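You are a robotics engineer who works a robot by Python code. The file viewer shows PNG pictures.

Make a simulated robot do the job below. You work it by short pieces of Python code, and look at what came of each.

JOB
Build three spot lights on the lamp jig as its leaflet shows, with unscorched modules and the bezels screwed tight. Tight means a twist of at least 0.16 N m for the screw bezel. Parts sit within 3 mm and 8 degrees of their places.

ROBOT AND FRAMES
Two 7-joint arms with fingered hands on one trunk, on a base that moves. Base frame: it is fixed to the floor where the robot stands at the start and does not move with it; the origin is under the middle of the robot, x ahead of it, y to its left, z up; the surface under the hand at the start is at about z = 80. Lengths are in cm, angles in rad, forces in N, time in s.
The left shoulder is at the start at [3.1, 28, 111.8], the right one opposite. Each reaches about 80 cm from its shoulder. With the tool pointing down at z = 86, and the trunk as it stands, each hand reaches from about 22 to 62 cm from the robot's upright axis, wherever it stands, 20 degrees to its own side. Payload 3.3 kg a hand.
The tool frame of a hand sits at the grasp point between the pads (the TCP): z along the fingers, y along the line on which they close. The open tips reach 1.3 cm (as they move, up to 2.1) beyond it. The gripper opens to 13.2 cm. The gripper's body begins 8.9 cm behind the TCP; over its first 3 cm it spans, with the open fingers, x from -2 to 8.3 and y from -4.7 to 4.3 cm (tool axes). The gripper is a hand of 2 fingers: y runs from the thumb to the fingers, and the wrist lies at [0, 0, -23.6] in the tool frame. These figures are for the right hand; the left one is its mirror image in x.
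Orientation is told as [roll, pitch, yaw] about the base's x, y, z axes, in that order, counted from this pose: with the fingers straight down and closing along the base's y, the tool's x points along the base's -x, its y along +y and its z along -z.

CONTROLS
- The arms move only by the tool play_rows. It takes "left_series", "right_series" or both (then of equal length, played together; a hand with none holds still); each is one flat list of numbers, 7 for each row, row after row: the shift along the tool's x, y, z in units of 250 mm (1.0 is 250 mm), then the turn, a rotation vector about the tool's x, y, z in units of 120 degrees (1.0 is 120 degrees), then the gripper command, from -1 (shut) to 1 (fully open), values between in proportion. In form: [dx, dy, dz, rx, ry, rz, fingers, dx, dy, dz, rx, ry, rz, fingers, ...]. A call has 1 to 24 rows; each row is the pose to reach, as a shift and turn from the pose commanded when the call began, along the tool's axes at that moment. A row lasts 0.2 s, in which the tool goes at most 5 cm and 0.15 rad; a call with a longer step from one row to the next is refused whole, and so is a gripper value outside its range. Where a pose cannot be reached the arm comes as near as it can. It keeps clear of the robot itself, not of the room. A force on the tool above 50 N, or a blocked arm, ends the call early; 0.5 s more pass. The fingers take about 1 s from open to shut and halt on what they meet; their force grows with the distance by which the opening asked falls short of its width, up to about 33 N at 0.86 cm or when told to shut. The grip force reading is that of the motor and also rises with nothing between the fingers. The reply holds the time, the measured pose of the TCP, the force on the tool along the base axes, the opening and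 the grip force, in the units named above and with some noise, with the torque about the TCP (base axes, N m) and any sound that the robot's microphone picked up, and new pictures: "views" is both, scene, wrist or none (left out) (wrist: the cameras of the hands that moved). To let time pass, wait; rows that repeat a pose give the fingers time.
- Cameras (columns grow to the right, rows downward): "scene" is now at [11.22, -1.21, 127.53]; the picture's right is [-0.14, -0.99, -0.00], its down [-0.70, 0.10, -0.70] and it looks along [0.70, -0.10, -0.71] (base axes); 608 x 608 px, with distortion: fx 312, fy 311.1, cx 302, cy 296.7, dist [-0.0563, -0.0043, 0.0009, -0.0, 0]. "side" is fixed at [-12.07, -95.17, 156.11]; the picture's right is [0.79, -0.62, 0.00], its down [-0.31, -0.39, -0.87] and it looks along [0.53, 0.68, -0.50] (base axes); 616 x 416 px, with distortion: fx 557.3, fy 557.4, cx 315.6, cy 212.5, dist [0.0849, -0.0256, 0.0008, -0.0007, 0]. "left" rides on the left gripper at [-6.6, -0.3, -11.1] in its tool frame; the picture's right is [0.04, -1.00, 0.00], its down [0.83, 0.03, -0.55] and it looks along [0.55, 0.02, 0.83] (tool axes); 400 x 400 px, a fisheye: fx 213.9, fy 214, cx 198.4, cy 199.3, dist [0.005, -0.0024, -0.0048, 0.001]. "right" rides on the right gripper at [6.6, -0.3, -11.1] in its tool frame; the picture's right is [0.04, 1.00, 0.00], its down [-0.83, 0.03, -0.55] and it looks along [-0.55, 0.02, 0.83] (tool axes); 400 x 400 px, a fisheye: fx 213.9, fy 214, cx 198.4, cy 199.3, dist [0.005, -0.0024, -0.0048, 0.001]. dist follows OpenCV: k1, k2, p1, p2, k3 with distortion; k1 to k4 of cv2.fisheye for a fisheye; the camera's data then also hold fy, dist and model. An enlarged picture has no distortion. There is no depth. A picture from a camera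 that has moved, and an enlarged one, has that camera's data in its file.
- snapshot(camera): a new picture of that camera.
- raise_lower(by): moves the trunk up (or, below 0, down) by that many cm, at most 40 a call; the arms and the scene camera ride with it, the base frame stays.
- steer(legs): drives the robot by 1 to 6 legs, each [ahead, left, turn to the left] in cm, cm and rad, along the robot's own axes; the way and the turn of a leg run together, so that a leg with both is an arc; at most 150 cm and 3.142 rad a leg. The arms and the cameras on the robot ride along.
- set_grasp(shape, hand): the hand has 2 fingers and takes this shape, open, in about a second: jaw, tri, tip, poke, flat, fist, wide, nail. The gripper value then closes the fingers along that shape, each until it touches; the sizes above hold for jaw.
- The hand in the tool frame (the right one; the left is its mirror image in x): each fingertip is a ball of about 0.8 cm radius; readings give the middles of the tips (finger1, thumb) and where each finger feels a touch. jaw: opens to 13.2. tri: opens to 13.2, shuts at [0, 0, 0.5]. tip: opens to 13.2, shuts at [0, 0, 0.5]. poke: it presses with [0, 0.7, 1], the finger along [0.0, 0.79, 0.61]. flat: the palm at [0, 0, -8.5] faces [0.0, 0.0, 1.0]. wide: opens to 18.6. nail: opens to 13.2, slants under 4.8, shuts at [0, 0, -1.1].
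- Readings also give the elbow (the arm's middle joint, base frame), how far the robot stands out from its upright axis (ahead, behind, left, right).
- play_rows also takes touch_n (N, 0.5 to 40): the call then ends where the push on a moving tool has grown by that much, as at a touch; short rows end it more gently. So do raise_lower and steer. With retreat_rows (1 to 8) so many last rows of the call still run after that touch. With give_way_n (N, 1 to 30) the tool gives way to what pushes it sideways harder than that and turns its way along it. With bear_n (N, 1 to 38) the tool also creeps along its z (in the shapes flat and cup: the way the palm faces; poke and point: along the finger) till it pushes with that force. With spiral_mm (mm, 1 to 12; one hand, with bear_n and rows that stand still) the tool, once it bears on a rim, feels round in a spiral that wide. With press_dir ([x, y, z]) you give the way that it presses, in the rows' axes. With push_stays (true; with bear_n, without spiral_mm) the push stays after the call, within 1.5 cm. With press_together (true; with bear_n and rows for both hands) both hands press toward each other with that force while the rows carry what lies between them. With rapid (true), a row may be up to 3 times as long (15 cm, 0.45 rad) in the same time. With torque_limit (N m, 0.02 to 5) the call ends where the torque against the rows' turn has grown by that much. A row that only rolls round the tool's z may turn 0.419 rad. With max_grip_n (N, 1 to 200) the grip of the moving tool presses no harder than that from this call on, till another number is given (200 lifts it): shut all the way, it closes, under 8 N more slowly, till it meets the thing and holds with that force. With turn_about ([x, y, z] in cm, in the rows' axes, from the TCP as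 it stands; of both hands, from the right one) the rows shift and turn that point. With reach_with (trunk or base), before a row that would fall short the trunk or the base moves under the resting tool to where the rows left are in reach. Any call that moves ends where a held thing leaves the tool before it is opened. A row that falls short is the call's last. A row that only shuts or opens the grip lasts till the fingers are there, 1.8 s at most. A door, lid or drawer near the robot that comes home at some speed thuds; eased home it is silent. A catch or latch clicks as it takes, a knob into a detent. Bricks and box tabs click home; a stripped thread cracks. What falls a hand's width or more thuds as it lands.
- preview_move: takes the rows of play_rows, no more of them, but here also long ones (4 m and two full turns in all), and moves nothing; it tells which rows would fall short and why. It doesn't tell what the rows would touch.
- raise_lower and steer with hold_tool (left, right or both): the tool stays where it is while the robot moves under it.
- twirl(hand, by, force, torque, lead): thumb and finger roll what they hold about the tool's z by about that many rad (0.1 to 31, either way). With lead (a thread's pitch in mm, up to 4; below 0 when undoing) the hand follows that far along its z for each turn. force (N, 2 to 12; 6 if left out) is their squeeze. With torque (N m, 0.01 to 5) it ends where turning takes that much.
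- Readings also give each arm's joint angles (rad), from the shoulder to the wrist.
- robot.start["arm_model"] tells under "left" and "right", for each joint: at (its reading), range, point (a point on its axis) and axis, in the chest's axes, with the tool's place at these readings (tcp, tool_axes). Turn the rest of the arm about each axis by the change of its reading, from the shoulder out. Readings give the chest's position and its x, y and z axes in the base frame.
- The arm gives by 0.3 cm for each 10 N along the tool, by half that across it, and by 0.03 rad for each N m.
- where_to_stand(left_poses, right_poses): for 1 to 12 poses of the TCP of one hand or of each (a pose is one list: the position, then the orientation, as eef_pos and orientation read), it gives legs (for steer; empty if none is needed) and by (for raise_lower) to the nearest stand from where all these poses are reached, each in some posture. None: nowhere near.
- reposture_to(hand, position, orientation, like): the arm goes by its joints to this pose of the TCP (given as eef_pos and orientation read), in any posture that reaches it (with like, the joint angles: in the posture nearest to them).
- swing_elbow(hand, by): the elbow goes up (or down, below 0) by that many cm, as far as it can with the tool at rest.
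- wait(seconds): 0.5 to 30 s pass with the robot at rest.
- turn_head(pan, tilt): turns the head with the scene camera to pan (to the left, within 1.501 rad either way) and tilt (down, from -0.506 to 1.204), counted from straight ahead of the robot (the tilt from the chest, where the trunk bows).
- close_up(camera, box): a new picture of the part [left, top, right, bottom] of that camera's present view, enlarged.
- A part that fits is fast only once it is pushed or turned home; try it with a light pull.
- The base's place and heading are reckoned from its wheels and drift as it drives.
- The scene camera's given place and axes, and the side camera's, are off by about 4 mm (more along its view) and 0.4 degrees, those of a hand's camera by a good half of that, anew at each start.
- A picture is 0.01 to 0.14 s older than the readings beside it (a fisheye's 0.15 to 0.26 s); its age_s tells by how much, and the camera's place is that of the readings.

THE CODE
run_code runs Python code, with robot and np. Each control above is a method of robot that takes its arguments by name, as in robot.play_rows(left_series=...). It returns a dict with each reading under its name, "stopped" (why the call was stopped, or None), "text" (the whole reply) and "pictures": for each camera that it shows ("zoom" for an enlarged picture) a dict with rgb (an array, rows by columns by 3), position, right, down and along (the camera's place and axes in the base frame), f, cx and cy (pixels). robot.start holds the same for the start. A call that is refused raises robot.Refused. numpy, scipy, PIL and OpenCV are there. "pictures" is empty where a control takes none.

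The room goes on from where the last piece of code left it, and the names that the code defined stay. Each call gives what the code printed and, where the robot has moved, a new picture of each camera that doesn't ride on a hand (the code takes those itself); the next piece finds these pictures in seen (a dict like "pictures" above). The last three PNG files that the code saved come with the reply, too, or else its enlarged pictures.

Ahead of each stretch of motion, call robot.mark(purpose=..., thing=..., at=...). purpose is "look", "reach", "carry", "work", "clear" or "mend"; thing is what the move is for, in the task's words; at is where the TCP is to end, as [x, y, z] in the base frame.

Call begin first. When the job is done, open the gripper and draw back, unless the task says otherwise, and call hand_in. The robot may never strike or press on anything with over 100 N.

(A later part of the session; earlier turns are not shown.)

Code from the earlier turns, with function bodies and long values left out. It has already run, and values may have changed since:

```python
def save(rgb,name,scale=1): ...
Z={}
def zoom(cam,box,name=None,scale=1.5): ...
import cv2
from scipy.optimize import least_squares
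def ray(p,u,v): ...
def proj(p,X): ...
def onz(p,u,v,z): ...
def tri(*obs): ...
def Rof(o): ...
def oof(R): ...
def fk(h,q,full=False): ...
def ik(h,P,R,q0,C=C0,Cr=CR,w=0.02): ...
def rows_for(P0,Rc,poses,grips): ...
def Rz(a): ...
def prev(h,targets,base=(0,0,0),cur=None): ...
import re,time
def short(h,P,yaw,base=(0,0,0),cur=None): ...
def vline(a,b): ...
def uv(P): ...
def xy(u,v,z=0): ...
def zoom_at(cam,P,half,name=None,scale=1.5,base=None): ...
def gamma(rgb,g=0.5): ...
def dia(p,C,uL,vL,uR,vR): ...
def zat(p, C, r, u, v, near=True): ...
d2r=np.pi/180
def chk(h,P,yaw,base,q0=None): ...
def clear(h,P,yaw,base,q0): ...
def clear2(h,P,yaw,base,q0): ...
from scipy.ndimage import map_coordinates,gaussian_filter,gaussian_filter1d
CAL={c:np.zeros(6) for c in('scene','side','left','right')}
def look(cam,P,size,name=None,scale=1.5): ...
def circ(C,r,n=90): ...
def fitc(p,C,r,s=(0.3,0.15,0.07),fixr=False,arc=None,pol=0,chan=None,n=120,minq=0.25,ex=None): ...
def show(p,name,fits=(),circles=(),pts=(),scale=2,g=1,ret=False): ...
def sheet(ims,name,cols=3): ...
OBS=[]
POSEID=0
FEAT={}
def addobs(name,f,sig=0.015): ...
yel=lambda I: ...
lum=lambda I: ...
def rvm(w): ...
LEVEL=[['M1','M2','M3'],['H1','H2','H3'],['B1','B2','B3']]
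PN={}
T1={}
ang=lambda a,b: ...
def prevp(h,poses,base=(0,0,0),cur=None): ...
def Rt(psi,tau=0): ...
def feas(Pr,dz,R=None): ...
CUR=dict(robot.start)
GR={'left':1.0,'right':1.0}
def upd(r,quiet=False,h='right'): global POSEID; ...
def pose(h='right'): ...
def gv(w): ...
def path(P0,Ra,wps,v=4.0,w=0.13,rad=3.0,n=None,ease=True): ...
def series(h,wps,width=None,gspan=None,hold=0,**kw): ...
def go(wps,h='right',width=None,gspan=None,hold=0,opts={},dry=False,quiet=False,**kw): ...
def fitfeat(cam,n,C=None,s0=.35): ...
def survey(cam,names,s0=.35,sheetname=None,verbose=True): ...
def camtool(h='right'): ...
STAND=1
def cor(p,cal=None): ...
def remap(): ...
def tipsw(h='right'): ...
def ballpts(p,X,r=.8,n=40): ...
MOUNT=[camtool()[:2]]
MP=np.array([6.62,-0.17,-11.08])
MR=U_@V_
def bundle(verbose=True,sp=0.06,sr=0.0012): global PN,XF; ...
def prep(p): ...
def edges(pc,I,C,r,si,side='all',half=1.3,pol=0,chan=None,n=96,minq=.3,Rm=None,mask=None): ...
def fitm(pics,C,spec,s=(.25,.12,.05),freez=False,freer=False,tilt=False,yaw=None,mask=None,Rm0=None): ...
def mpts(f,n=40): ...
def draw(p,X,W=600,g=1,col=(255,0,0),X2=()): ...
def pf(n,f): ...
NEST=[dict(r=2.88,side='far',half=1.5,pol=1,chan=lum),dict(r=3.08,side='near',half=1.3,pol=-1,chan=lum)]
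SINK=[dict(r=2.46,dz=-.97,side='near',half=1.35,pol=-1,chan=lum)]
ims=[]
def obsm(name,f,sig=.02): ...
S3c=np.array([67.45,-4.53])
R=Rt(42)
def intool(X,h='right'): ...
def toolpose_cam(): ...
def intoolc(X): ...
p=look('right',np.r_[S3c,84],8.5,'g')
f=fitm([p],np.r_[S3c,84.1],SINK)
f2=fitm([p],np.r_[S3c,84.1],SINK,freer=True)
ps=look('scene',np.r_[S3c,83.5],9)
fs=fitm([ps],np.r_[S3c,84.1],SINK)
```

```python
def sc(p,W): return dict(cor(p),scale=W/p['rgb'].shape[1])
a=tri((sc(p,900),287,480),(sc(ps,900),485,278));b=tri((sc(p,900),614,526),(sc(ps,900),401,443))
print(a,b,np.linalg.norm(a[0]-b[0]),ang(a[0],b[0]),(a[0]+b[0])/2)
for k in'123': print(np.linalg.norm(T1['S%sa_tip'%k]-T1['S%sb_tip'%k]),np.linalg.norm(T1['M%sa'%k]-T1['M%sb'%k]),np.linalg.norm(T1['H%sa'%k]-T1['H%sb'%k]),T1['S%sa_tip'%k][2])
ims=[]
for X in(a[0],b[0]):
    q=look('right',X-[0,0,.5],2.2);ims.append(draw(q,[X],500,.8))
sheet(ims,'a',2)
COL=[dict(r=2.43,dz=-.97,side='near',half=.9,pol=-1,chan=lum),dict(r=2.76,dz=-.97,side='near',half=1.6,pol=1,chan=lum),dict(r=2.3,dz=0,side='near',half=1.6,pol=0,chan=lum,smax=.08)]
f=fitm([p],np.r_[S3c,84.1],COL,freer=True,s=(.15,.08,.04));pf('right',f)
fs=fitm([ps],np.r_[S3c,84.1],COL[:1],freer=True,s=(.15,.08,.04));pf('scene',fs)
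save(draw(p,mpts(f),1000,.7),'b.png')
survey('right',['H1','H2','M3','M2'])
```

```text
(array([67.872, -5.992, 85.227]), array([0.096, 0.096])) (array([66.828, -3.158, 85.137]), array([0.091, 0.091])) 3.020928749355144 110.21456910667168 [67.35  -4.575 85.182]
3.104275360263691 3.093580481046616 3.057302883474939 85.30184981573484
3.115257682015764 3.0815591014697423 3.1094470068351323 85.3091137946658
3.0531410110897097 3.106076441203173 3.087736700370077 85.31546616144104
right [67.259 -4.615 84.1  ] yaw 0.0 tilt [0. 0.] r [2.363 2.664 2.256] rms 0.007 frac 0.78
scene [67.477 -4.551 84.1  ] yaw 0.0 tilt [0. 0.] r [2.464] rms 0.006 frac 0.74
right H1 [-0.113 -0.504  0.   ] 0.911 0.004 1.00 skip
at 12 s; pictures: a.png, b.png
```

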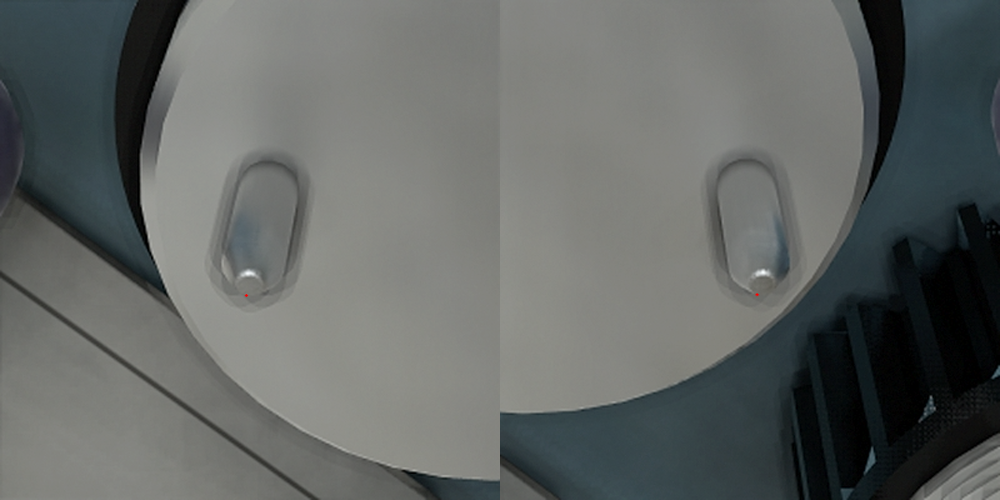

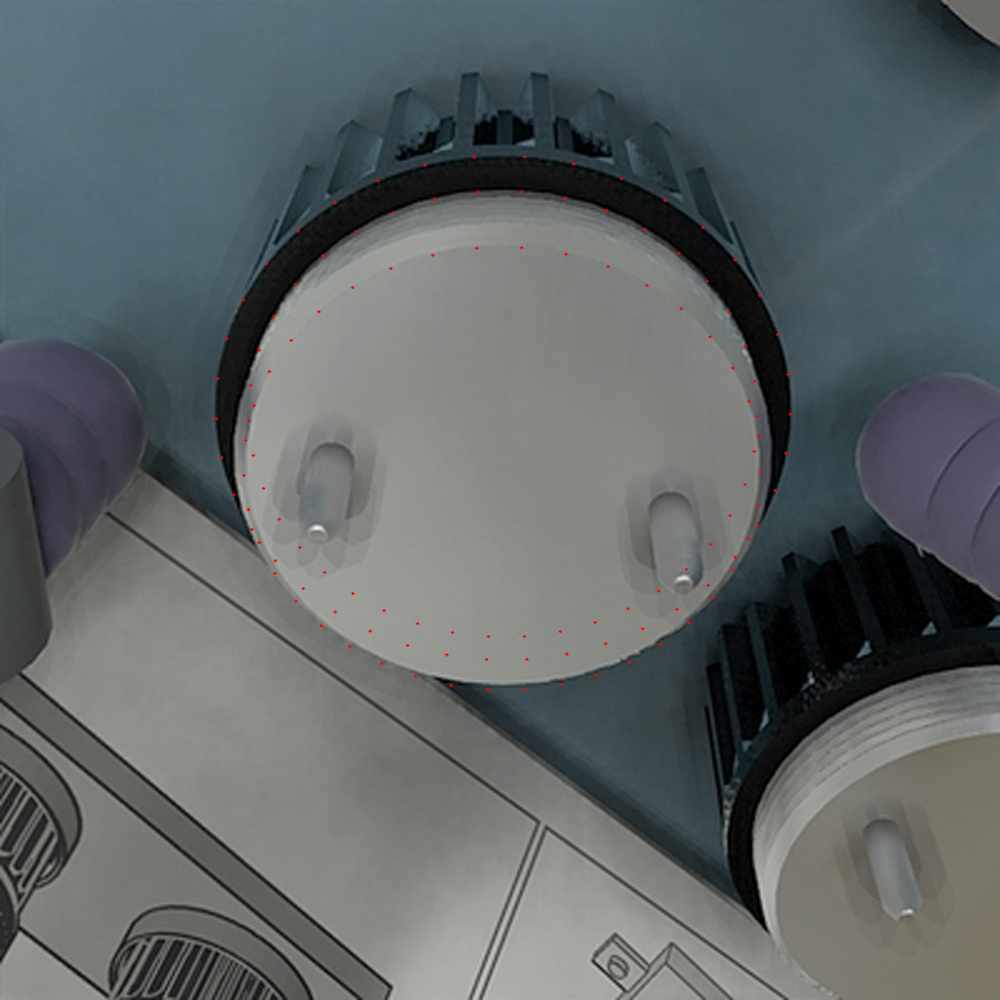

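```python
TOP=[dict(r=2.3,pol=0,chan=lum)]
REF=[dict(r=2.29,side='far',half=1.6,pol=0),dict(r=2.29,side='near',half=1.4,pol=0)]
f=fitfeat('right','H1',C=FEAT['H1']+[-.11,-.5,0],s0=.2);print(f['C'],f['r']);addobs('H1',f)
ims=[]
for n in('S3','S2'):
    for cam in('right','scene','side'):
        C=T1[n]+([-.15,-.15,0] if cam=='right' else 0)
        p=look(cam,C,7.5);f=fitc(p,C,2.28,s=(.15,.07,.04),chan=lum,minq=.1);print(n,cam,f['C'],f['r'],f['rms'],f['frac']);ims.append(draw(p,circ(f['C'],f['r'],40),450))
        Z[n+cam]=f
for n in('R1','R2'):
    for cam in('right','scene','side'):
        C=T1[n]+([0,-.15,0] if cam=='right' else 0)
        try:
            p=look(cam,C,7.5);f=fitc(p,C,2.28,s=(.2,.07,.04),minq=.1);print(n,cam,f['C'],f['r'],f['rms'],f['frac']);ims.append(draw(p,circ(f['C'],f['r'],40),450));Z[n+cam]=f
        except Exception as e: print(n,cam,e)
sheet(ims,'a',4)
```

```text
[63.353 10.301 81.094] 0.9107972131590428
S3 right [67.123 -4.691 84.121] 2.319698227227543 0.009395141401482078 0.7416666666666667
S3 scene [67.397 -4.494 84.121] 2.308040351374074 0.011000685217032463 0.5
S3 side [67.395 -4.53  84.121] 2.3112559132982007 0.009667185623949769 0.7666666666666667
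S2 right [68.957  2.543 84.113] 2.354720024481966 0.018430317255393125 0.4083333333333333
S2 scene [69.18   2.762 84.113] 2.30704583597152 0.006903273200755752 0.85
S2 side [69.19   2.736 84.113] 2.3027271981583053 0.009420046853175358 0.625
R1 right [61.21   4.26  82.193] 2.22910959180054 0.003534652791024716 0.9916666666666667
R1 scene [61.241  4.625 82.193] 2.293021904675863 0.004226854872915271 1.0
R1 side [61.254  4.639 82.193] 2.29486803040912 0.005342807369442712 1.0
R2 right [59.984 -2.84  82.143] 2.2397738635180278 0.004093765812485444 0.975
R2 scene [59.999 -2.722 82.143] 2.295988235152007 0.004659456293253411 0.9833333333333333
R2 side [60.022 -2.622 82.143] 2.287274423836303 0.004674858994509035 1.0
at 12 s; pictures: a.png
```

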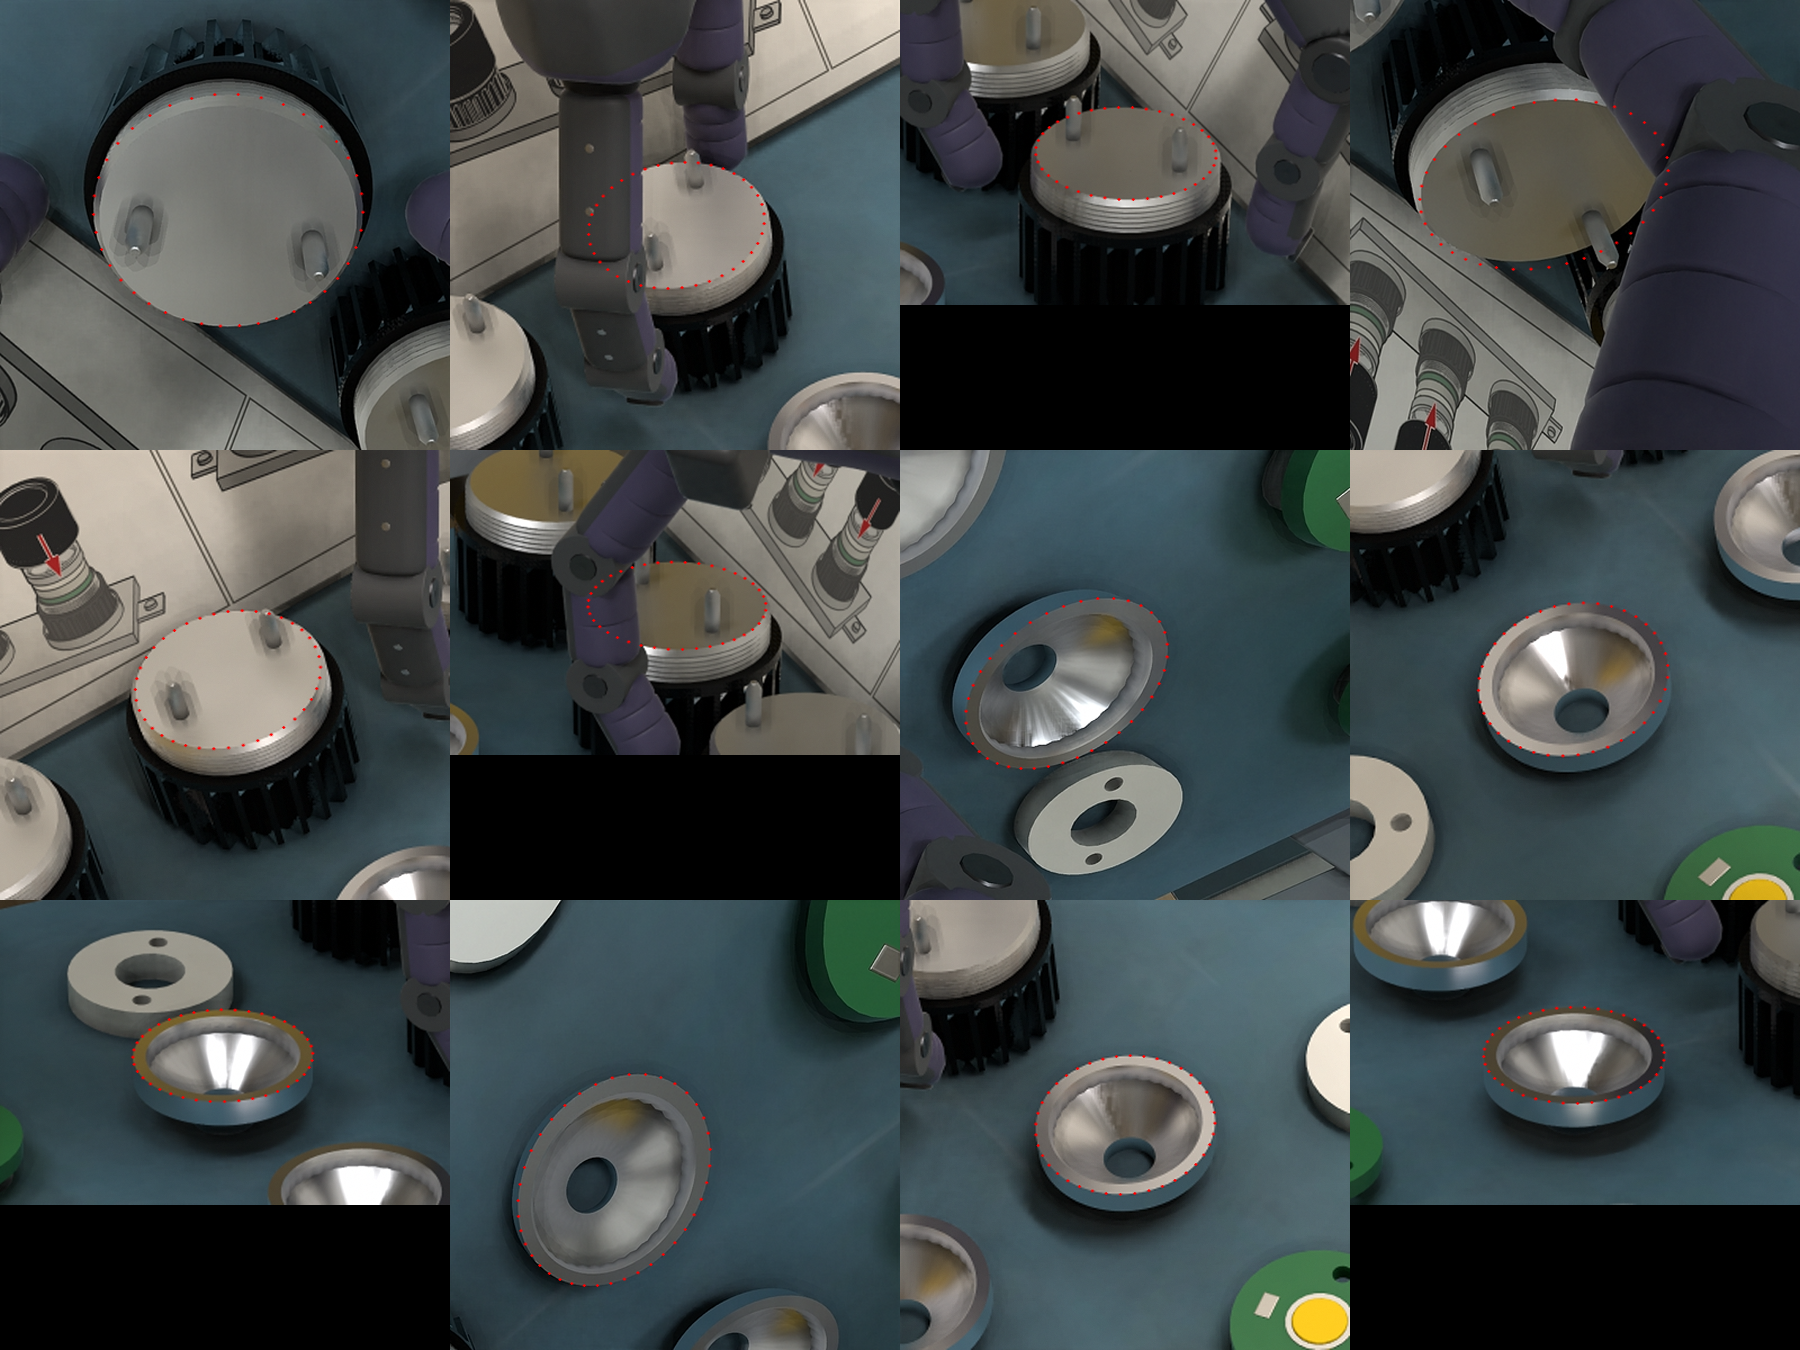

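```python
for n in('R1','R2'):
    for cam in('right','scene','side'): addobs(n,Z[n+cam])
LEVEL.append(['R1','R2','R3'])
def manual(name,p,W,u,v,C,sig=.02):
    s=W/p['rgb'].shape[1];addobs(name,dict(p=p,px=np.array([(u+.5)/s-.5,(v+.5)/s-.5]),C=C),sig)
pg=Z['g']
manual('S3b_tip',pg,1000,317,534,a[0]);manual('S3a_tip',pg,1000,682,585,b[0]);manual('S3b_tip',ps,900,485,278,a[0]);manual('S3a_tip',ps,900,401,443,b[0])
LEVEL.append(['S3a_tip','S3b_tip'])
for sp in(.06,.2):
    bundle(1,sp=sp,sr=.0015);print({k:FEAT[k] for k in('H1','R1','S3a_tip','N1','N3')},np.linalg.norm(FEAT['N1']-FEAT['N3'])/2)
    for k,v in PN.items():
        if k[0]=='right': print(k,v*[1,1,1,1000,1000,1000])
```

```text
scene [ 0.525  0.017  0.185  0.588 -0.016  0.157] +- [0.088 0.084 0.095 0.116 0.153 0.15 ]
right [ 0.034  0.035 -0.256 -0.103  0.157  0.146] +- [0.035 0.033 0.077 0.121 0.138 0.165]
rms 0.006 worst [('M3', 'left', 2, 0.014), ('B1', 'right', 1, 0.013), ('H2', 'left', 2, 0.013)] XF {0: array([-0.676, -0.725, -0.002])} cost 22.7 106 tips [-0.025 -0.023 -0.006 -0.018  0.036  0.003]
{'H1': array([63.473, 10.791, 80.933]), 'R1': array([61.277,  4.654, 81.997]), 'S3a_tip': array([66.877, -3.072, 85.107]), 'N1': array([44.571,  5.733, 82.197]), 'N3': array([ 40.293, -11.706,  82.197])} 8.977733587021788
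('right', 0) [ 0.004 -0.028 -0.     0.448 -0.055 -0.492]
('right', 1) [ 0.07  -0.044 -0.075  0.974  0.851  0.112]
('right', 2) [-0.084 -0.029  0.035 -0.201 -1.214 -0.161]
('right', 4) [-0.023 -0.083  0.044  0.648 -0.467 -0.412]
('right', 7) [ 0.007 -0.01   0.008  0.038  0.202 -0.158]
('right', 8) [ 0.005  0.111 -0.066 -1.258  0.596  1.17 ]
scene [ 0.474  0.055  0.199  0.648 -0.059  0.111] +- [0.141 0.136 0.172 0.122 0.179 0.173]
right [ 0.047  0.03  -0.173 -0.222  0.093  0.047] +- [0.036 0.034 0.084 0.137 0.155 0.192]
rms 0.004 worst [('S3a_tip', 'scene', 8, 0.011), ('S3b_tip', 'right', 8, 0.01), ('S3b_tip', 'scene', 8, 0.009)] XF {0: array([-0.685, -0.733, -0.002])} cost 8.5 106 tips [-0.011 -0.003 -0.005  0.004  0.008  0.005]
{'H1': array([63.578, 10.843, 80.84 ]), 'R1': array([61.375,  4.682, 81.917]), 'S3a_tip': array([66.997, -3.053, 85.036]), 'N1': array([44.644,  5.751, 82.133]), 'N3': array([ 40.373, -11.704,  82.133])} 8.984587204025914
('right', 0) [ 0.018 -0.047 -0.023  0.133  0.17  -0.247]
('right', 1) [ 0.14  -0.093 -0.141  0.145  0.265  0.15 ]
('right', 2) [-0.176 -0.042  0.041  0.14  -0.481 -0.101]
('right', 4) [-0.041 -0.088  0.036 -0.023 -0.166 -0.602]
('right', 7) [ 0.017 -0.023  0.017 -0.024  0.165 -0.155]
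('right', 8) [-0.047  0.171 -0.085 -0.457  0.038  0.879]
at 12 s; pictures: none, as the robot has not moved
```

```python
seenp={}
for o in OBS:
    if o['p']['cam']=='scene': seenp[o['pose']]=(o['p']['position'],o['p']['along']*100)
for k,v in seenp.items(): print(k,v,PN[('scene',k)]*[1,1,1,1000,1000,1000])
print(CUR['robot x, y, heading'],CUR['chest position'],CUR['left_eef_pos'],CUR['stands out'])
Pc,Rc=fk('right',CUR['right_joint angles']);Cr=np.array(CUR['chest axes']).T;print(Cr@Pc+CUR['chest position'],oof(Cr@Rc),CUR['right_eef_pos'])
bundle(0,sp=.12,sr=.0007)
def grip(width,h='right',n=1,**opts):
    g=gv(width);r=robot.play_rows(**{h+'_series':[0,0,0,0,0,0,g]*n},**opts);GR[h]=g;return upd(r,h=h)
r=grip(0,max_grip_n=15)
print(r['text'])
```

```text
0 (array([ 11.22,  -1.21, 127.53]), array([ 69.82,  -9.67, -70.94])) [ 0.029 -0.006  0.032  0.106 -0.071  0.018]
1 (array([ 10.39,  -1.22, 135.56]), array([ 69.81,  -9.67, -70.94])) [ 0.031 -0.02   0.014  0.102 -0.068  0.097]
2 (array([ 10.34,  -1.16, 135.61]), array([ 69.84,  -9.69, -70.91])) [ 0.035 -0.021  0.027  0.022 -0.068  0.079]
4 (array([ 29.99,  28.62, 134.69]), array([ 35.87, -50.32, -78.62])) [ 0.023  0.042 -0.023  0.145  0.328  0.054]
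7 (array([ 29.99,  28.62, 134.69]), array([ 35.86, -50.32, -78.63])) [-0.007 -0.031 -0.012  0.059  0.078  0.195]
8 (array([ 30.09,  28.63, 134.49]), array([ 35.81, -50.33, -78.64])) [ 0.008  0.049 -0.016 -0.136 -0.226 -0.393]
[23.59, 34.95, -0.23] [24.35, 35.1, 119.6] [51.91, 48.47, 108.25] [57.6, 30.1, 46.5, 39.5]
[67.161 -4.397 83.398] [0.001 0.001 0.499] [67.51, -4.46, 83.19]
t=13.8 stop: None P [67.52 -4.47 83.2 ] o [0.    0.    0.502] F [-0.2, -0.1, -0.1] T [0.04, 0.01, 0.01] w 4.87 gf 15.5 tips [[0.0, 3.33, 0.46], [-0.01, -3.14, 0.53]]
   q [1.658, 0.216, -2.236, 0.789, -1.115, 0.487, -0.061] elbow uv [ 46.264   7.964 119.56 ]
   | left_mean force: [0.2, 0.2, -0.01]
   | right_mean force: [0.1, -0.26, -0.02]
   | right_touch: [[0.01, 2.83, 0.43], [0.0, -2.69, 0.49]]
   | right joints allow a turn about the tool's z of: [3.491, -3.142]
clock: 13.8
left_eef_pos: [51.92, 48.46, 108.24]
left_orientation: [-0.002, -0.004, 0.572]
left_force: [0.1, 0.1, -0.8]
left_mean force: [0.2, 0.2, -0.01]
left_torque: [0.03, -0.02, 0.01]
left_grip_width: 4.94
left_grasp_force: 0.0
left_shape: jaw
left_fingertips: [[-0.04, 3.24, 0.47], [0.01, -3.24, 0.5]]
left_joint angles: [2.655, 0.511, -1.915, 2.363, -1.018, 0.771, -0.426]
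left_elbow: [48.54, 70.52, 142.52]
right_eef_pos: [67.52, -4.47, 83.2]
right_orientation: [0.0, 0.0, 0.502]
right_force: [-0.2, -0.1, -0.1]
right_mean force: [0.1, -0.26, -0.02]
right_torque: [0.04, 0.01, 0.01]
right_grip_width: 4.87
right_grasp_force: 15.5
right_shape: jaw
right_fingertips: [[0.0, 3.33, 0.46], [-0.01, -3.14, 0.53]]
right_touch: [[0.01, 2.83, 0.43], [0.0, -2.69, 0.49]]
right_joint angles: [1.658, 0.216, -2.236, 0.789, -1.115, 0.487, -0.061]
right_elbow: [46.85, -2.98, 119.56]
right joints allow a turn about the tool's z of: [3.491, -3.142]
trunk travel left (down, up): [-48.0, 28.1]
robot x, y, heading: [23.59, 34.95, -0.23]
stands out: [57.4, 30.1, 46.5, 39.6]
chest position: [24.36, 35.1, 119.6]
chest axes: [[0.9736, -0.2265, -0.0289], [0.2266, 0.974, 0.0001], [0.0281, -0.0066, 0.9996]]
head pan, tilt: [-0.721, 0.902]
at 14 s; pictures: scene, side
```

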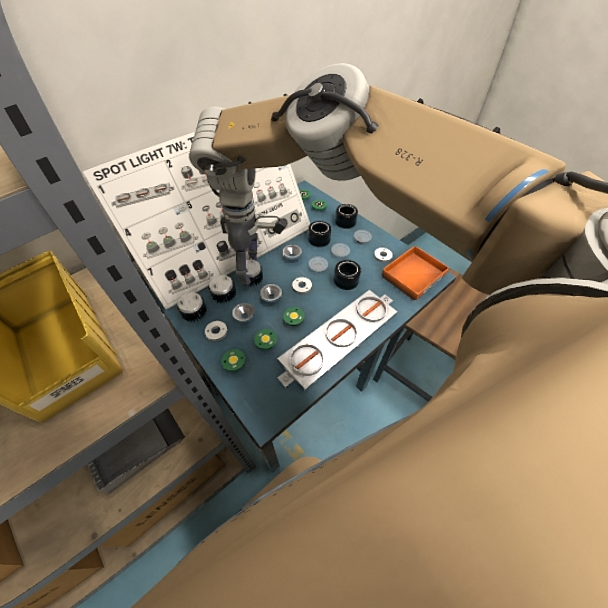

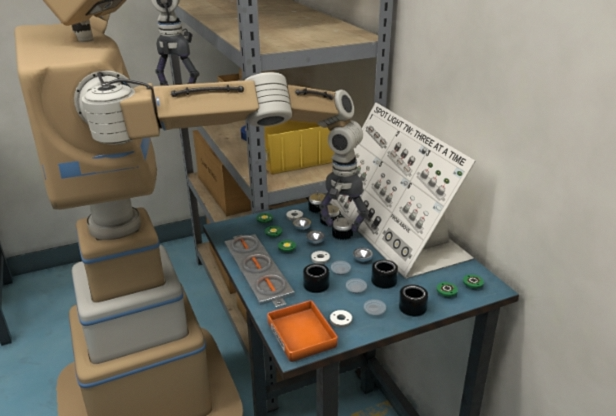

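```python
def pinfit(p,X,dbg=False,srch=.25):
    """X: foot of a pin (z held). Matches the outline of the pin to the picture's edges."""
    pc,I=prep(p);L=I.mean(2)
    pxcm=np.linalg.norm(np.diff(proj(pc,[X,X+0.1*pc['right']]),axis=0))*10
    sg=max(.8,pxcm*.006);gx=gaussian_filter(L,sg,order=(0,1));gy=gaussian_filter(L,sg,order=(1,0))
    d=pc['position']-X;a0=np.arctan2(d[1],d[0]);e=np.array([np.cos(a0),np.sin(a0),0]);n=np.array([-e[1],e[0],0])
    pts=[];nr=[]
    for a in np.linspace(-1.5,1.5,21):
        u=np.cos(a)*e+np.sin(a)*n;pts.append(PR*u);nr.append(u)
    for s_ in(-1,1):
        for h in np.linspace(.08,.85,14): pts.append(s_*PR*n+[0,0,h]);nr.append(s_*n)
    pts=np.array(pts);nr=np.array(nr)
    N=proj(pc,X+pts+.01*nr)-proj(pc,X+pts);N/=np.linalg.norm(N,axis=1,keepdims=True)
    def score(dx):
        q=proj(pc,X+pts+[dx[0],dx[1],0]);g=map_coordinates(gx,[q[:,1],q[:,0]],order=1)*N[:,0]+map_coordinates(gy,[q[:,1],q[:,0]],order=1)*N[:,1]
        return np.sqrt(np.abs(g)).mean()
    c=np.zeros(2)
    for rg,stp in((srch,.015),(.02,.003)):
        g=np.arange(-rg,rg+1e-6,stp);sc_=np.array([[score(c+[a,b]) for b in g] for a in g]);i,j=np.unravel_index(sc_.argmax(),sc_.shape);c=c+[g[i],g[j]]
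    Xf=X+[c[0],c[1],0];return Xf,Xf+pts,sc_.max()
PR=.18;PD=1.56
def pins(cam,C,yaw,name='a',srch=.25,W=450):
    out=[];ims=[]
    for s_ in(1,-1):
        X=np.array(C,float)+s_*PD*np.array([np.cos(yaw),np.sin(yaw),0]);q=look(cam,X+[0,0,.5],2.4)
        Xf,pts,sc_=pinfit(q,X,srch=srch);out.append(Xf);ims.append(draw(q,pts[::2],W,.8,X2=[Xf+[0,0,1.22]]))
    c=(out[0]+out[1])/2;dd=out[0]-out[1];y=np.arctan2(dd[1],dd[0])
    print(cam,'pins',c,'yaw %.1f'%np.degrees(y),'spacing %.3f'%np.linalg.norm(dd))
    if name: sheet(ims,name,2)
    return c,y,np.linalg.norm(dd),ims
C=(FEAT['S3a_tip']+FEAT['S3b_tip'])/2;print(C,np.linalg.norm(FEAT['S3a_tip']-FEAT['S3b_tip']))
c,y,spc,_=pins('right',C-[0,0,1.3],110.5*d2r);print(intoolc(c))
c2,y2,spc2,_=pins('scene',C-[0,0,1.2],110.5*d2r,'b')
```

```text
[67.501 -4.499 85.079] 3.088831039276756
right pins [67.626 -4.364 83.779] yaw 111.0 spacing 3.124
[-0.213  0.082 -0.464]
scene pins [67.525 -4.494 83.879] yaw 111.0 spacing 3.096
at 14 s; pictures: a.png, b.png
```

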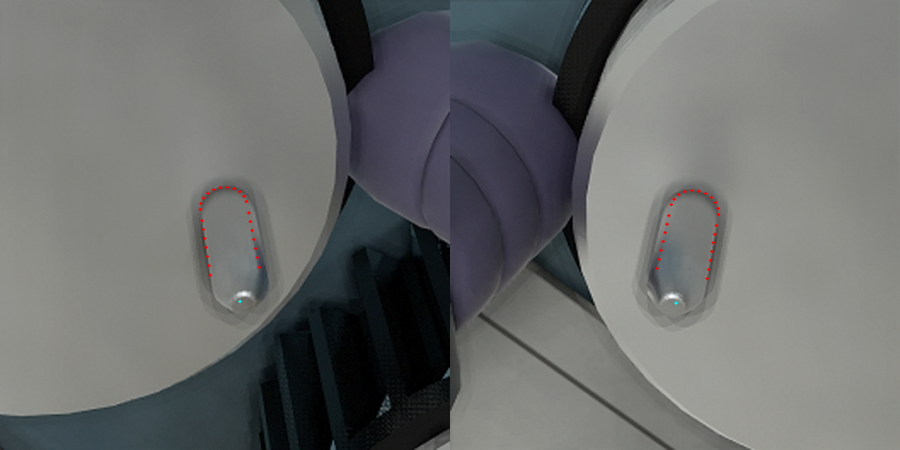

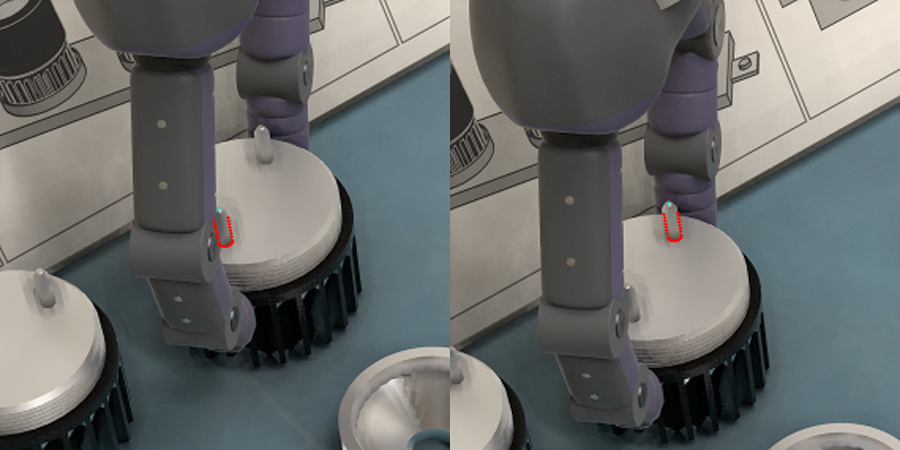

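```python
PR=.193;PD=1.55
JY=ang(FEAT['N1'],FEAT['N3'])*d2r;print(np.degrees(JY))
HELD=dict(t=np.array([-.16,.08,-.55]),dy=111.0*d2r-.502)
def place_pose(X,partyaw,tau=0):
    R=Rof([0,tau,partyaw-HELD['dy']]);return np.array(X,float)-R@HELD['t'],R
P,R=pose()
Pt,Rn=place_pose(np.r_[FEAT['N1'][:2],82.15+.5+3.8],JY)
robot.mark(purpose='carry',thing='heat sink',at=[float(Pt[0]),float(Pt[1]),84.3])
go([(P+[0,0,5],R),(Pt+[0,0,3],Rn),(Pt,Rn)],v=[2,4,1.5],rad=2.5)
pn=look('right',Pt+[0,0,-2],9.5);ps=look('scene',Pt+[0,0,-2],10)
sheet([draw(pn,circ(FEAT['N1'],3.115,40),900,.7),draw(ps,circ(FEAT['N1'],3.115,40),900,.7)],'a',2)
```

```text
76.25048561078599
t=16.5 stop: None P [44.29  5.8  85.89] o [-0.002 -0.002 -0.103] F [-0.4, 0.5, -0.9] T [-0.02, 0.02, -0.03] w 4.82 gf 15.5 tips [[0.0, 3.33, 0.46], [-0.01, -3.14, 0.53]]
   q [1.822, 0.604, -2.046, 2.361, -1.199, -0.11, 1.567] elbow uv [ 42.388  -2.469 124.52 ]
   | right_touch: [[0.04, 2.86, 0.5], [-0.01, -2.64, 0.49]]
   | right joints allow a turn about the tool's z of: [1.396, -4.538]
at 17 s; pictures: scene, side, a.png
```

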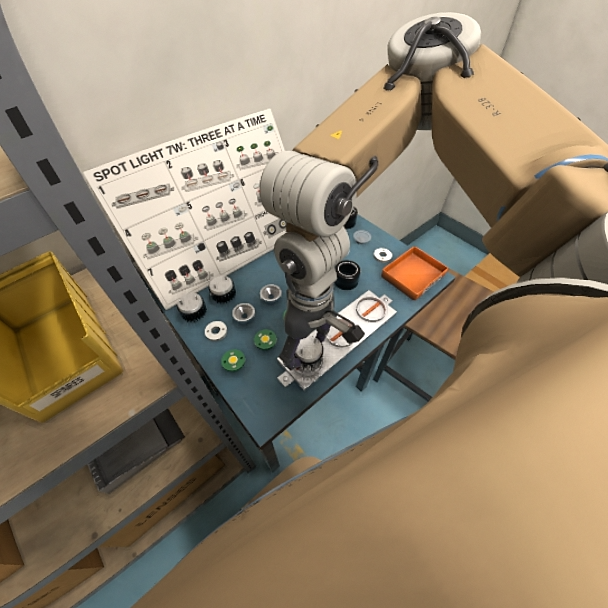

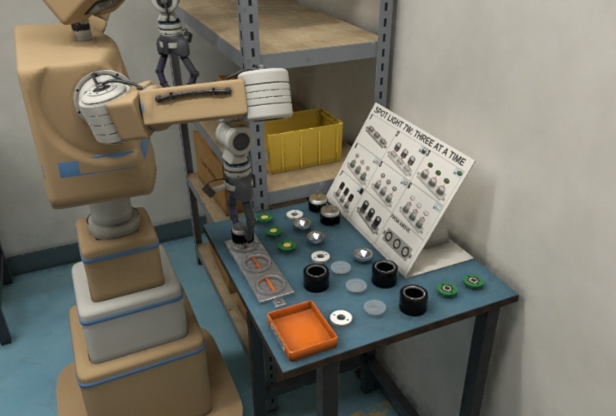

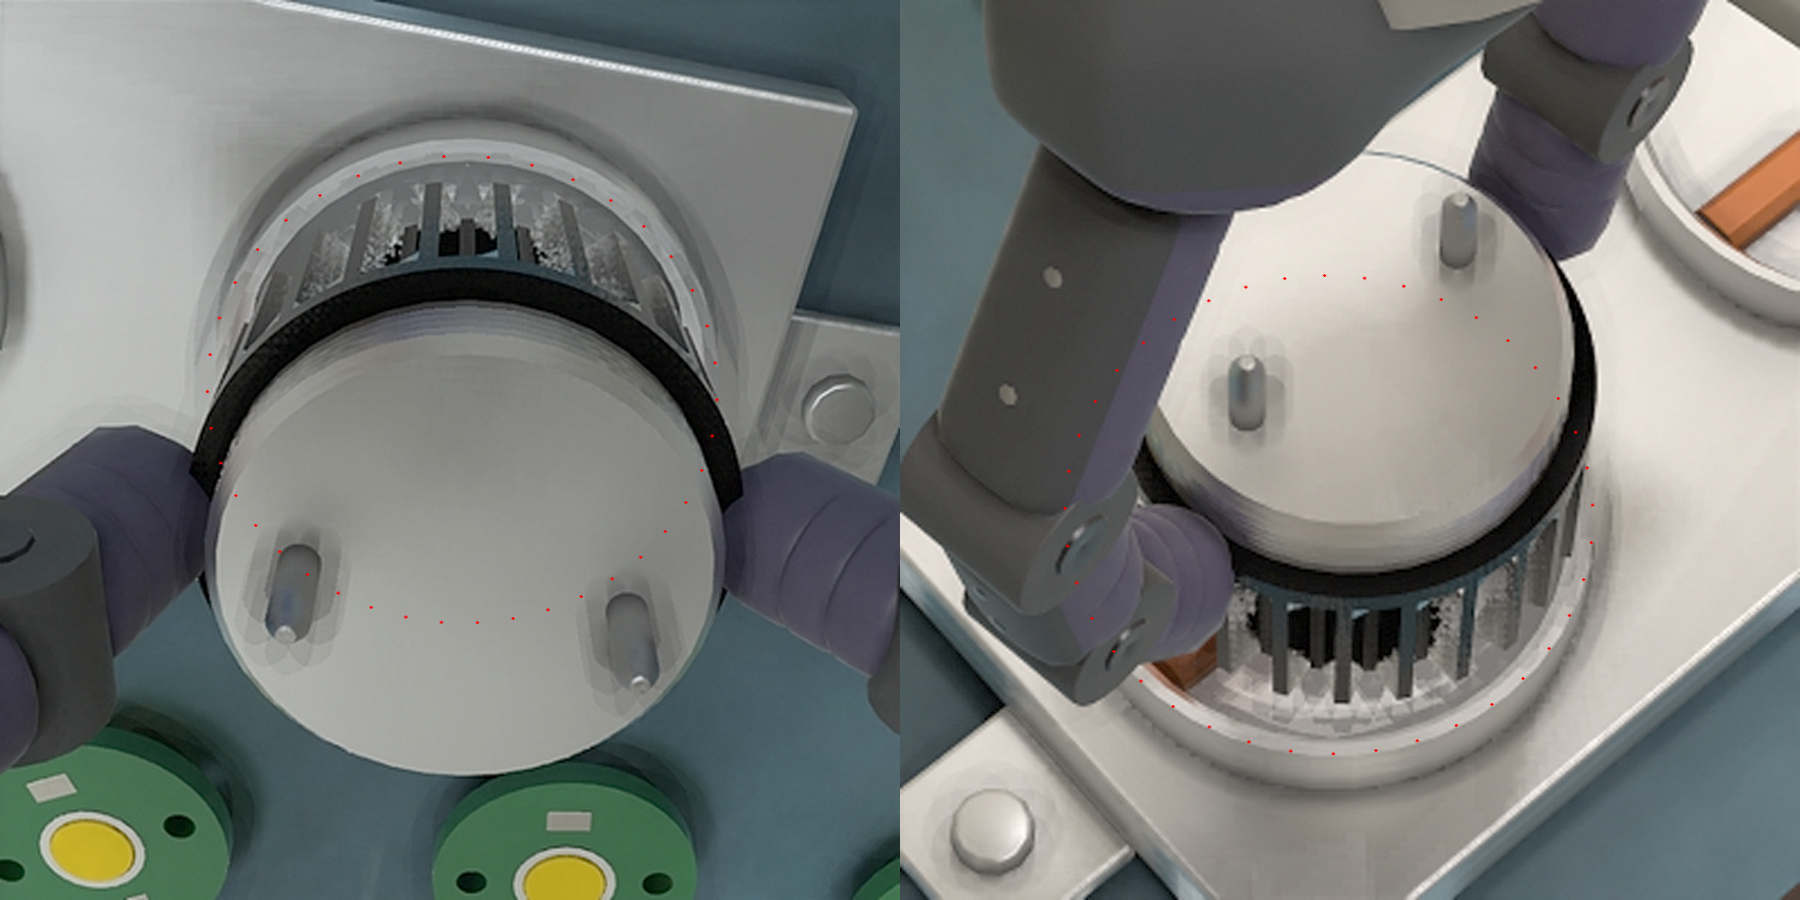

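```python
_look0=look
def look(cam,P,size,name=None,scale=1.5):
    p=_look0(cam,P,size,name,scale);p['pose']=POSEID;p['stand']=STAND;return p
_cor1=cor
def cor(p,cal=None):
    k=(p['cam'],p.get('pose'))
    return _cor1(p,CAL[p['cam']]+PN[k] if (cal is None and k in PN) else cal)
def fitfeat(cam,n,C=None,s0=.35):
    C=FEAT[n] if C is None else C
    p=look(cam,C,7 if n[0] not in 'BN' else 8)
    if n[0]=='M': return fitc(p,C,0.685,s=(s0,.15,.06),chan=yel,pol=-1)
    if n[0]=='H': return fitc(p,C,0.94,s=(s0,.15,.06),chan=lum,pol=1)
    if n[0]=='B': return fitc(p,C,2.19,s=(s0,.15,.06),chan=lum,pol=-1)
    if n[0]=='R': return fitc(p,C,2.3,s=(min(s0,.2),.08,.04),minq=.1)
    if n[0]=='N':
        f=fitm([p],C,NEST,s=(min(s0,.2),.08,.05));return dict(C=f['C'],r=3.115,rms=f['rms'],frac=f['frac'],p=p,px=proj(dict(cor(p),scale=1),f['C'])[0])
RAD={'M':.685,'H':.94,'B':2.19,'R':2.3,'N':3.115}
def survey(cam,names,s0=.35,sheetname=None,verbose=True):
    ims=[];got=[]
    b=robot.snapshot(camera=cam)['pictures'][cam];b['cam']=cam;bc=cor(b)
    for n in names:
        d=FEAT[n]-bc['position'];a=np.arccos(d@bc['along']/np.linalg.norm(d));u,v=proj(bc,FEAT[n])[0];H,W=b['rgb'].shape[:2]
        if a>0.95 or not(12<u<W-12 and 12<v<H-12): continue
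        try: f=fitfeat(cam,n,s0=s0)
        except Exception as e: continue
        ok=f['frac']>.85 and abs(f['r']/RAD[n[0]]-1)<.045 and f['rms']<.013
        if ok: addobs(n,f);got.append(n)
        if verbose: print(cam,n,f['C']-FEAT[n],'%.3f %.3f %.2f'%(f['r'],f['rms'],f['frac']),'' if ok else 'skip')
        if sheetname: ims.append(cv2.resize(show(f['p'],'',[f],scale=1,ret=True),(300,300),interpolation=cv2.INTER_AREA))
    if ims: sheet(ims,sheetname,5)
    return got
def localize(cam,names=None,verbose=False):
    if not [o for o in OBS if o['p']['cam']==cam and o['pose']==POSEID]: survey(cam,names or LIVE,verbose=verbose)
    ob=[o for o in OBS if o['p']['cam']==cam and o['pose']==POSEID]
    if not ob: print(cam,'no marks');return
    def f(x):
        out=[]
        for o in ob:
            q=_cor1(dict(o['p'],stand=STAND),CAL[cam]+x);oo,d=ray(q,*o['px']);w=FEAT[o['name']]-oo;out+=list((w-d*(w@d))/.015)
        return np.r_[out,x/([.15]*3+[.0007]*3)]
    so=least_squares(f,np.zeros(6),loss='soft_l1',f_scale=2,x_scale=[1,1,1,.01,.01,.01]);PN[(cam,POSEID)]=so.x
    q0=_cor1(dict(ob[0]['p'],stand=STAND),CAL[cam]);q1=_cor1(dict(ob[0]['p'],stand=STAND),CAL[cam]+so.x)
    sd=np.sqrt(np.diag(np.linalg.inv(so.jac.T@so.jac)))[:3]
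    print(cam,'marks',[o['name'] for o in ob],'shift',q1['position']-q0['position'],'sd',sd,'res %.3f'%(np.abs(so.fun[:-6]).max()*.015))
    return q1['position']-q0['position']
LIVE=['M1','M2','M3','H1','H2','H3','B1','B2','B3','R1','R2','N2','N3']
localize('right',verbose=True);localize('scene',verbose=True)
P,R=pose();Cs=P+R@HELD['t']
c,y,spc,i1=pins('right',Cs,JY,None);c2,y2,spc2,i2=pins('scene',Cs,JY,None);sheet(i1+i2,'a',4)
print(FEAT['N1'])
```

```text
right M1 [-0.285  0.045  0.   ] 0.678 0.005 1.00 
right M2 [-0.257  0.129  0.   ] 0.675 0.003 1.00 
right M3 [-0.233  0.232  0.   ] 0.675 0.003 1.00 
right H1 [-0.371  0.103  0.   ] 0.927 0.005 1.00 
right H2 [-0.253 -0.027  0.   ] 0.961 0.017 0.38 skip
right B2 [-0.26   0.247  0.   ] 2.119 0.025 0.31 skip
right R1 [-0.093  0.021  0.   ] 2.209 0.013 0.31 skip
right R2 [-0.136  0.086  0.   ] 2.165 0.013 0.33 skip
right N2 [-0.13   0.192  0.   ] 3.115 0.011 0.36 skip
right N3 [-0.073  0.053  0.   ] 3.115 0.011 0.38 skip
right marks ['M1', 'M2', 'M3', 'H1'] shift [ 0.052 -0.138  0.195] sd [0.019 0.019 0.031] res 0.013
scene M1 [0.042 0.007 0.   ] 0.683 0.003 1.00 
scene M2 [0.042 0.006 0.   ] 0.680 0.003 1.00 
scene M3 [-0.154 -0.213  0.   ] 0.649 0.015 0.45 skip
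scene H1 [0.045 0.012 0.   ] 0.937 0.005 1.00 
scene H2 [ 0.167 -0.513  0.   ] 1.169 0.015 0.26 skip
scene H3 [0.048 0.013 0.   ] 0.931 0.005 1.00 
scene B1 [0.046 0.013 0.   ] 2.185 0.005 1.00 
scene B2 [-0.168 -0.227  0.   ] 2.140 0.017 0.36 skip
scene B3 [0.054 0.028 0.   ] 2.189 0.010 0.36 skip
scene R1 [ 0.033 -0.06   0.   ] 2.305 0.004 1.00 
scene R2 [ 0.029 -0.066  0.   ] 2.305 0.004 1.00 
scene N2 [-0.023  0.024  0.   ] 3.115 0.007 0.44 skip
scene N3 [-0.027  0.031  0.   ] 3.115 0.005 1.00 
scene marks ['M1', 'M2', 'H1', 'H3', 'B1', 'R1', 'R2', 'N3'] shift [-0.007  0.011  0.008] sd [0.044 0.042 0.032] res 0.052
right pins [44.561  5.668 86.44 ] yaw 77.3 spacing 3.176
scene pins [44.336  5.693 86.44 ] yaw 76.4 spacing 3.116
[44.615  5.736 82.147]
at 17 s; pictures: a.png
```

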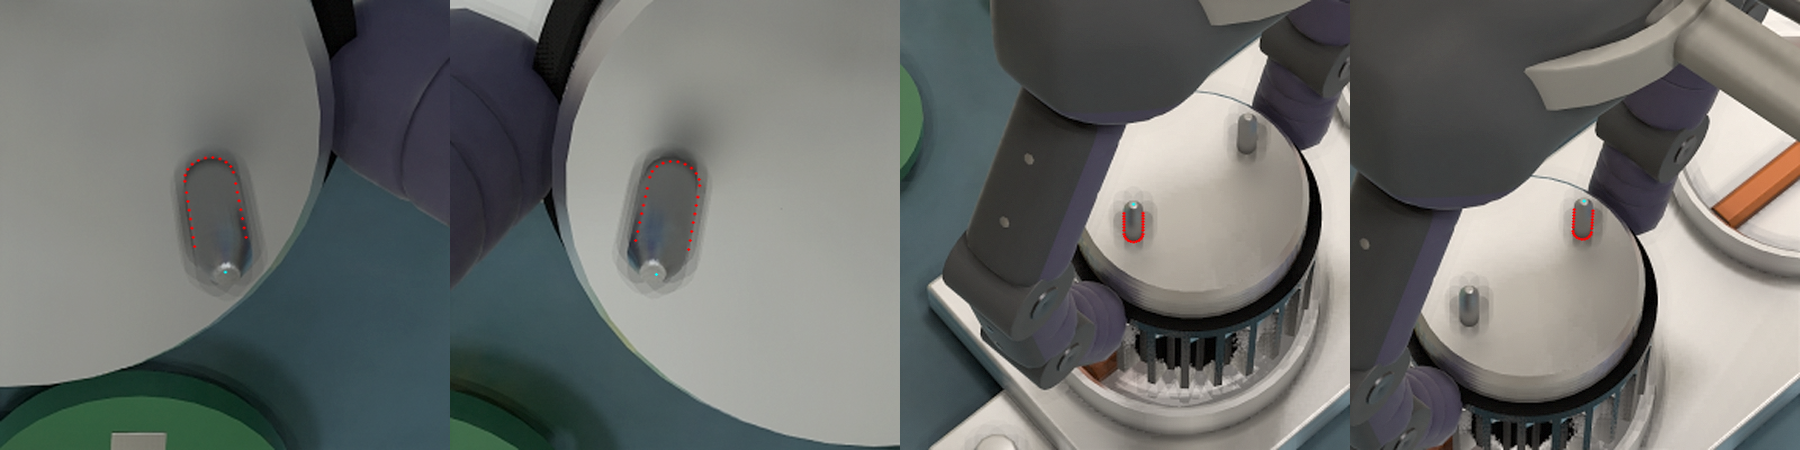

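```python
t0=time.time();bundle(1,sp=.12,sr=.0007);print(time.time()-t0)
def campos(cam):
    b=robot.snapshot(camera=cam)['pictures'][cam];b['cam']=cam;b['pose']=POSEID;return cor(b)['position']
def tri2(items):
    A=np.zeros((3,3));b=np.zeros(3);L=[]
    for o,X in items:
        d=(X-o)/np.linalg.norm(X-o);M=np.eye(3)-np.outer(d,d);A+=M;b+=M@o;L.append((o,M))
    X=np.linalg.solve(A,b);return X,[float(np.linalg.norm(M@(X-o)).round(3)) for o,M in L]
def byspacing(cam,c,spc,true=3.10):
    o=campos(cam);return o+(c-o)*true/spc
Cs=np.array([44.38,5.72,86.68])
c,y,spc,i1=pins('right',Cs,JY,None,.15);c2,y2,spc2,i2=pins('scene',Cs,JY,None,.15)
print(tri2([(campos('right'),c),(campos('scene'),c2)]),byspacing('right',c,spc))
NN=[dict(r=3.115,side='near',half=1.2,pol=0,chan=lum),dict(r=2.96,side='near',half=1.1,pol=1,chan=lum)]
ims=[]
for cam in('right','scene'):
    p=look(cam,FEAT['N1'],8);f=fitm([p],FEAT['N1'],NN,s=(.1,.05));pf(cam,f);ims.append(draw(p,mpts(f),800))
print(FEAT['N1']);sheet(ims,'a',2)
```

```text
scene [ 0.499  0.117  0.172  0.657 -0.052  0.103] +- [0.104 0.094 0.122 0.088 0.151 0.145]
right [ 0.042  0.034 -0.198 -0.168  0.096  0.05 ] +- [0.034 0.031 0.08  0.097 0.124 0.169]
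rms 0.005 worst [('H1', 'right', 8, 0.014), ('S3a_tip', 'scene', 8, 0.014), ('S3b_tip', 'right', 8, 0.014)] XF {0: array([-0.67 , -0.707, -0.002])} cost 16.8 118 tips [-0.016 -0.006 -0.007 -0.002  0.02   0.006]
0.9173502922058105
right pins [44.342  5.733 86.68 ] yaw 76.5 spacing 3.122
scene pins [44.242  5.889 86.68 ] yaw 76.3 spacing 3.099
(array([44.344,  5.772, 86.557]), [0.078, 0.078]) [44.294  5.736 86.755]
right [44.563  5.711 81.996] yaw 0.0 tilt [0. 0.] r [3.115 2.96 ] rms 0.006 frac 0.71
scene [44.554  5.777 81.996] yaw 0.0 tilt [0. 0.] r [3.115 2.96 ] rms 0.005 frac 0.59
[44.577  5.779 81.996]
at 17 s; pictures: a.png
```

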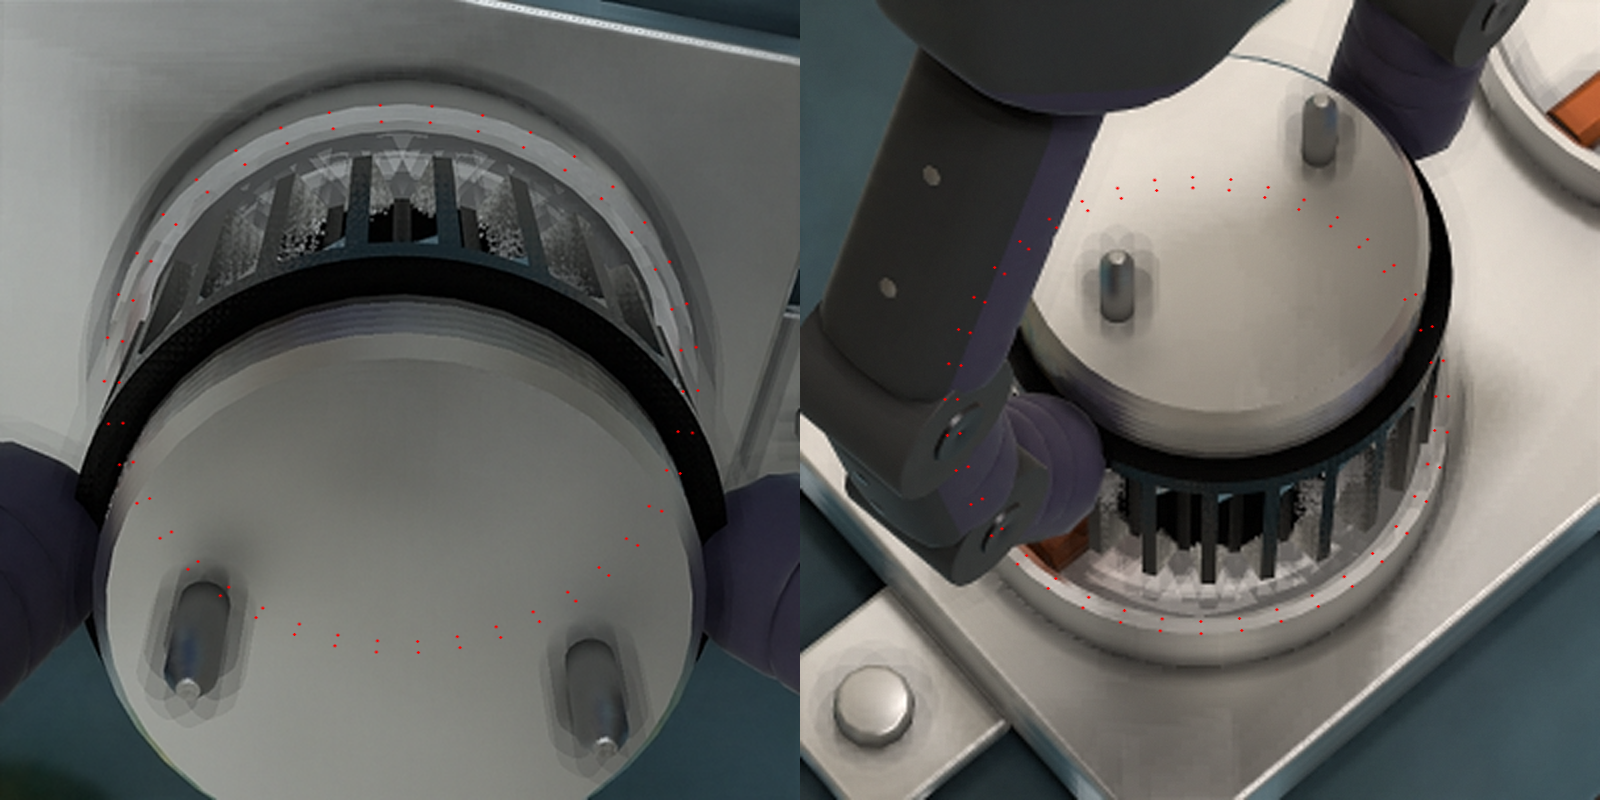

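```python
def rel(steps,h='right',width=None,gs=None,quiet=False,**opts):
    """steps: world shifts from the commanded pose, each (dx,dy,dz) or (dx,dy,dz,dyaw)"""
    P,R=pose(h);g=GR[h] if width is None else gv(width)
    ps=[(P+np.array(s[:3],float),Rz(s[3] if len(s)>3 else 0)@R) for s in steps]
    r=robot.play_rows(**{h+'_series':rows_for(P,R,ps,gs if gs is not None else [g]*len(ps))},**opts)
    GR[h]=g if gs is None else gs[-1]
    upd(r,quiet,h);print('   moved',pose(h)[0]-P);return r
d=[.27,-.05]
rel([[d[0]*.8,d[1]*.8,-.15],[*d,-.45]]+[[*d,-z] for z in(.8,1.15,1.45,1.7,1.9,2.1,2.3)],touch_n=4);
```

```text
t=18.7 stop: stopped in row 8 (right hand): the force on the tool changed by as much as was asked; the commanded pose now lies on the row's line, as far along as the tool got P [44.58  5.7  84.2 ] o [ 0.001 -0.002 -0.11 ] F [0.7, -0.1, 1.4] T [0.02, 0.0, 0.02] w 4.88 gf 15.1 tips [[0.0, 3.33, 0.46], [0.05, -3.25, 0.46]]
   q [1.766, 0.597, -2.061, 2.311, -1.182, -0.157, 1.531] elbow uv [ 42.466  -2.368 122.92 ]
   | right_touch: [[0.0, 2.82, 0.43], [0.03, -2.57, 0.44]]
   | right joints allow a turn about the tool's z of: [1.396, -4.538]
   | stopped in row 8 (right hand): the force on the tool changed by as much as was asked; the commanded pose now lies on the row's line, as far along as the tool got
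   moved [ 0.29 -0.1  -1.69]
at 19 s; pictures: scene, side
```

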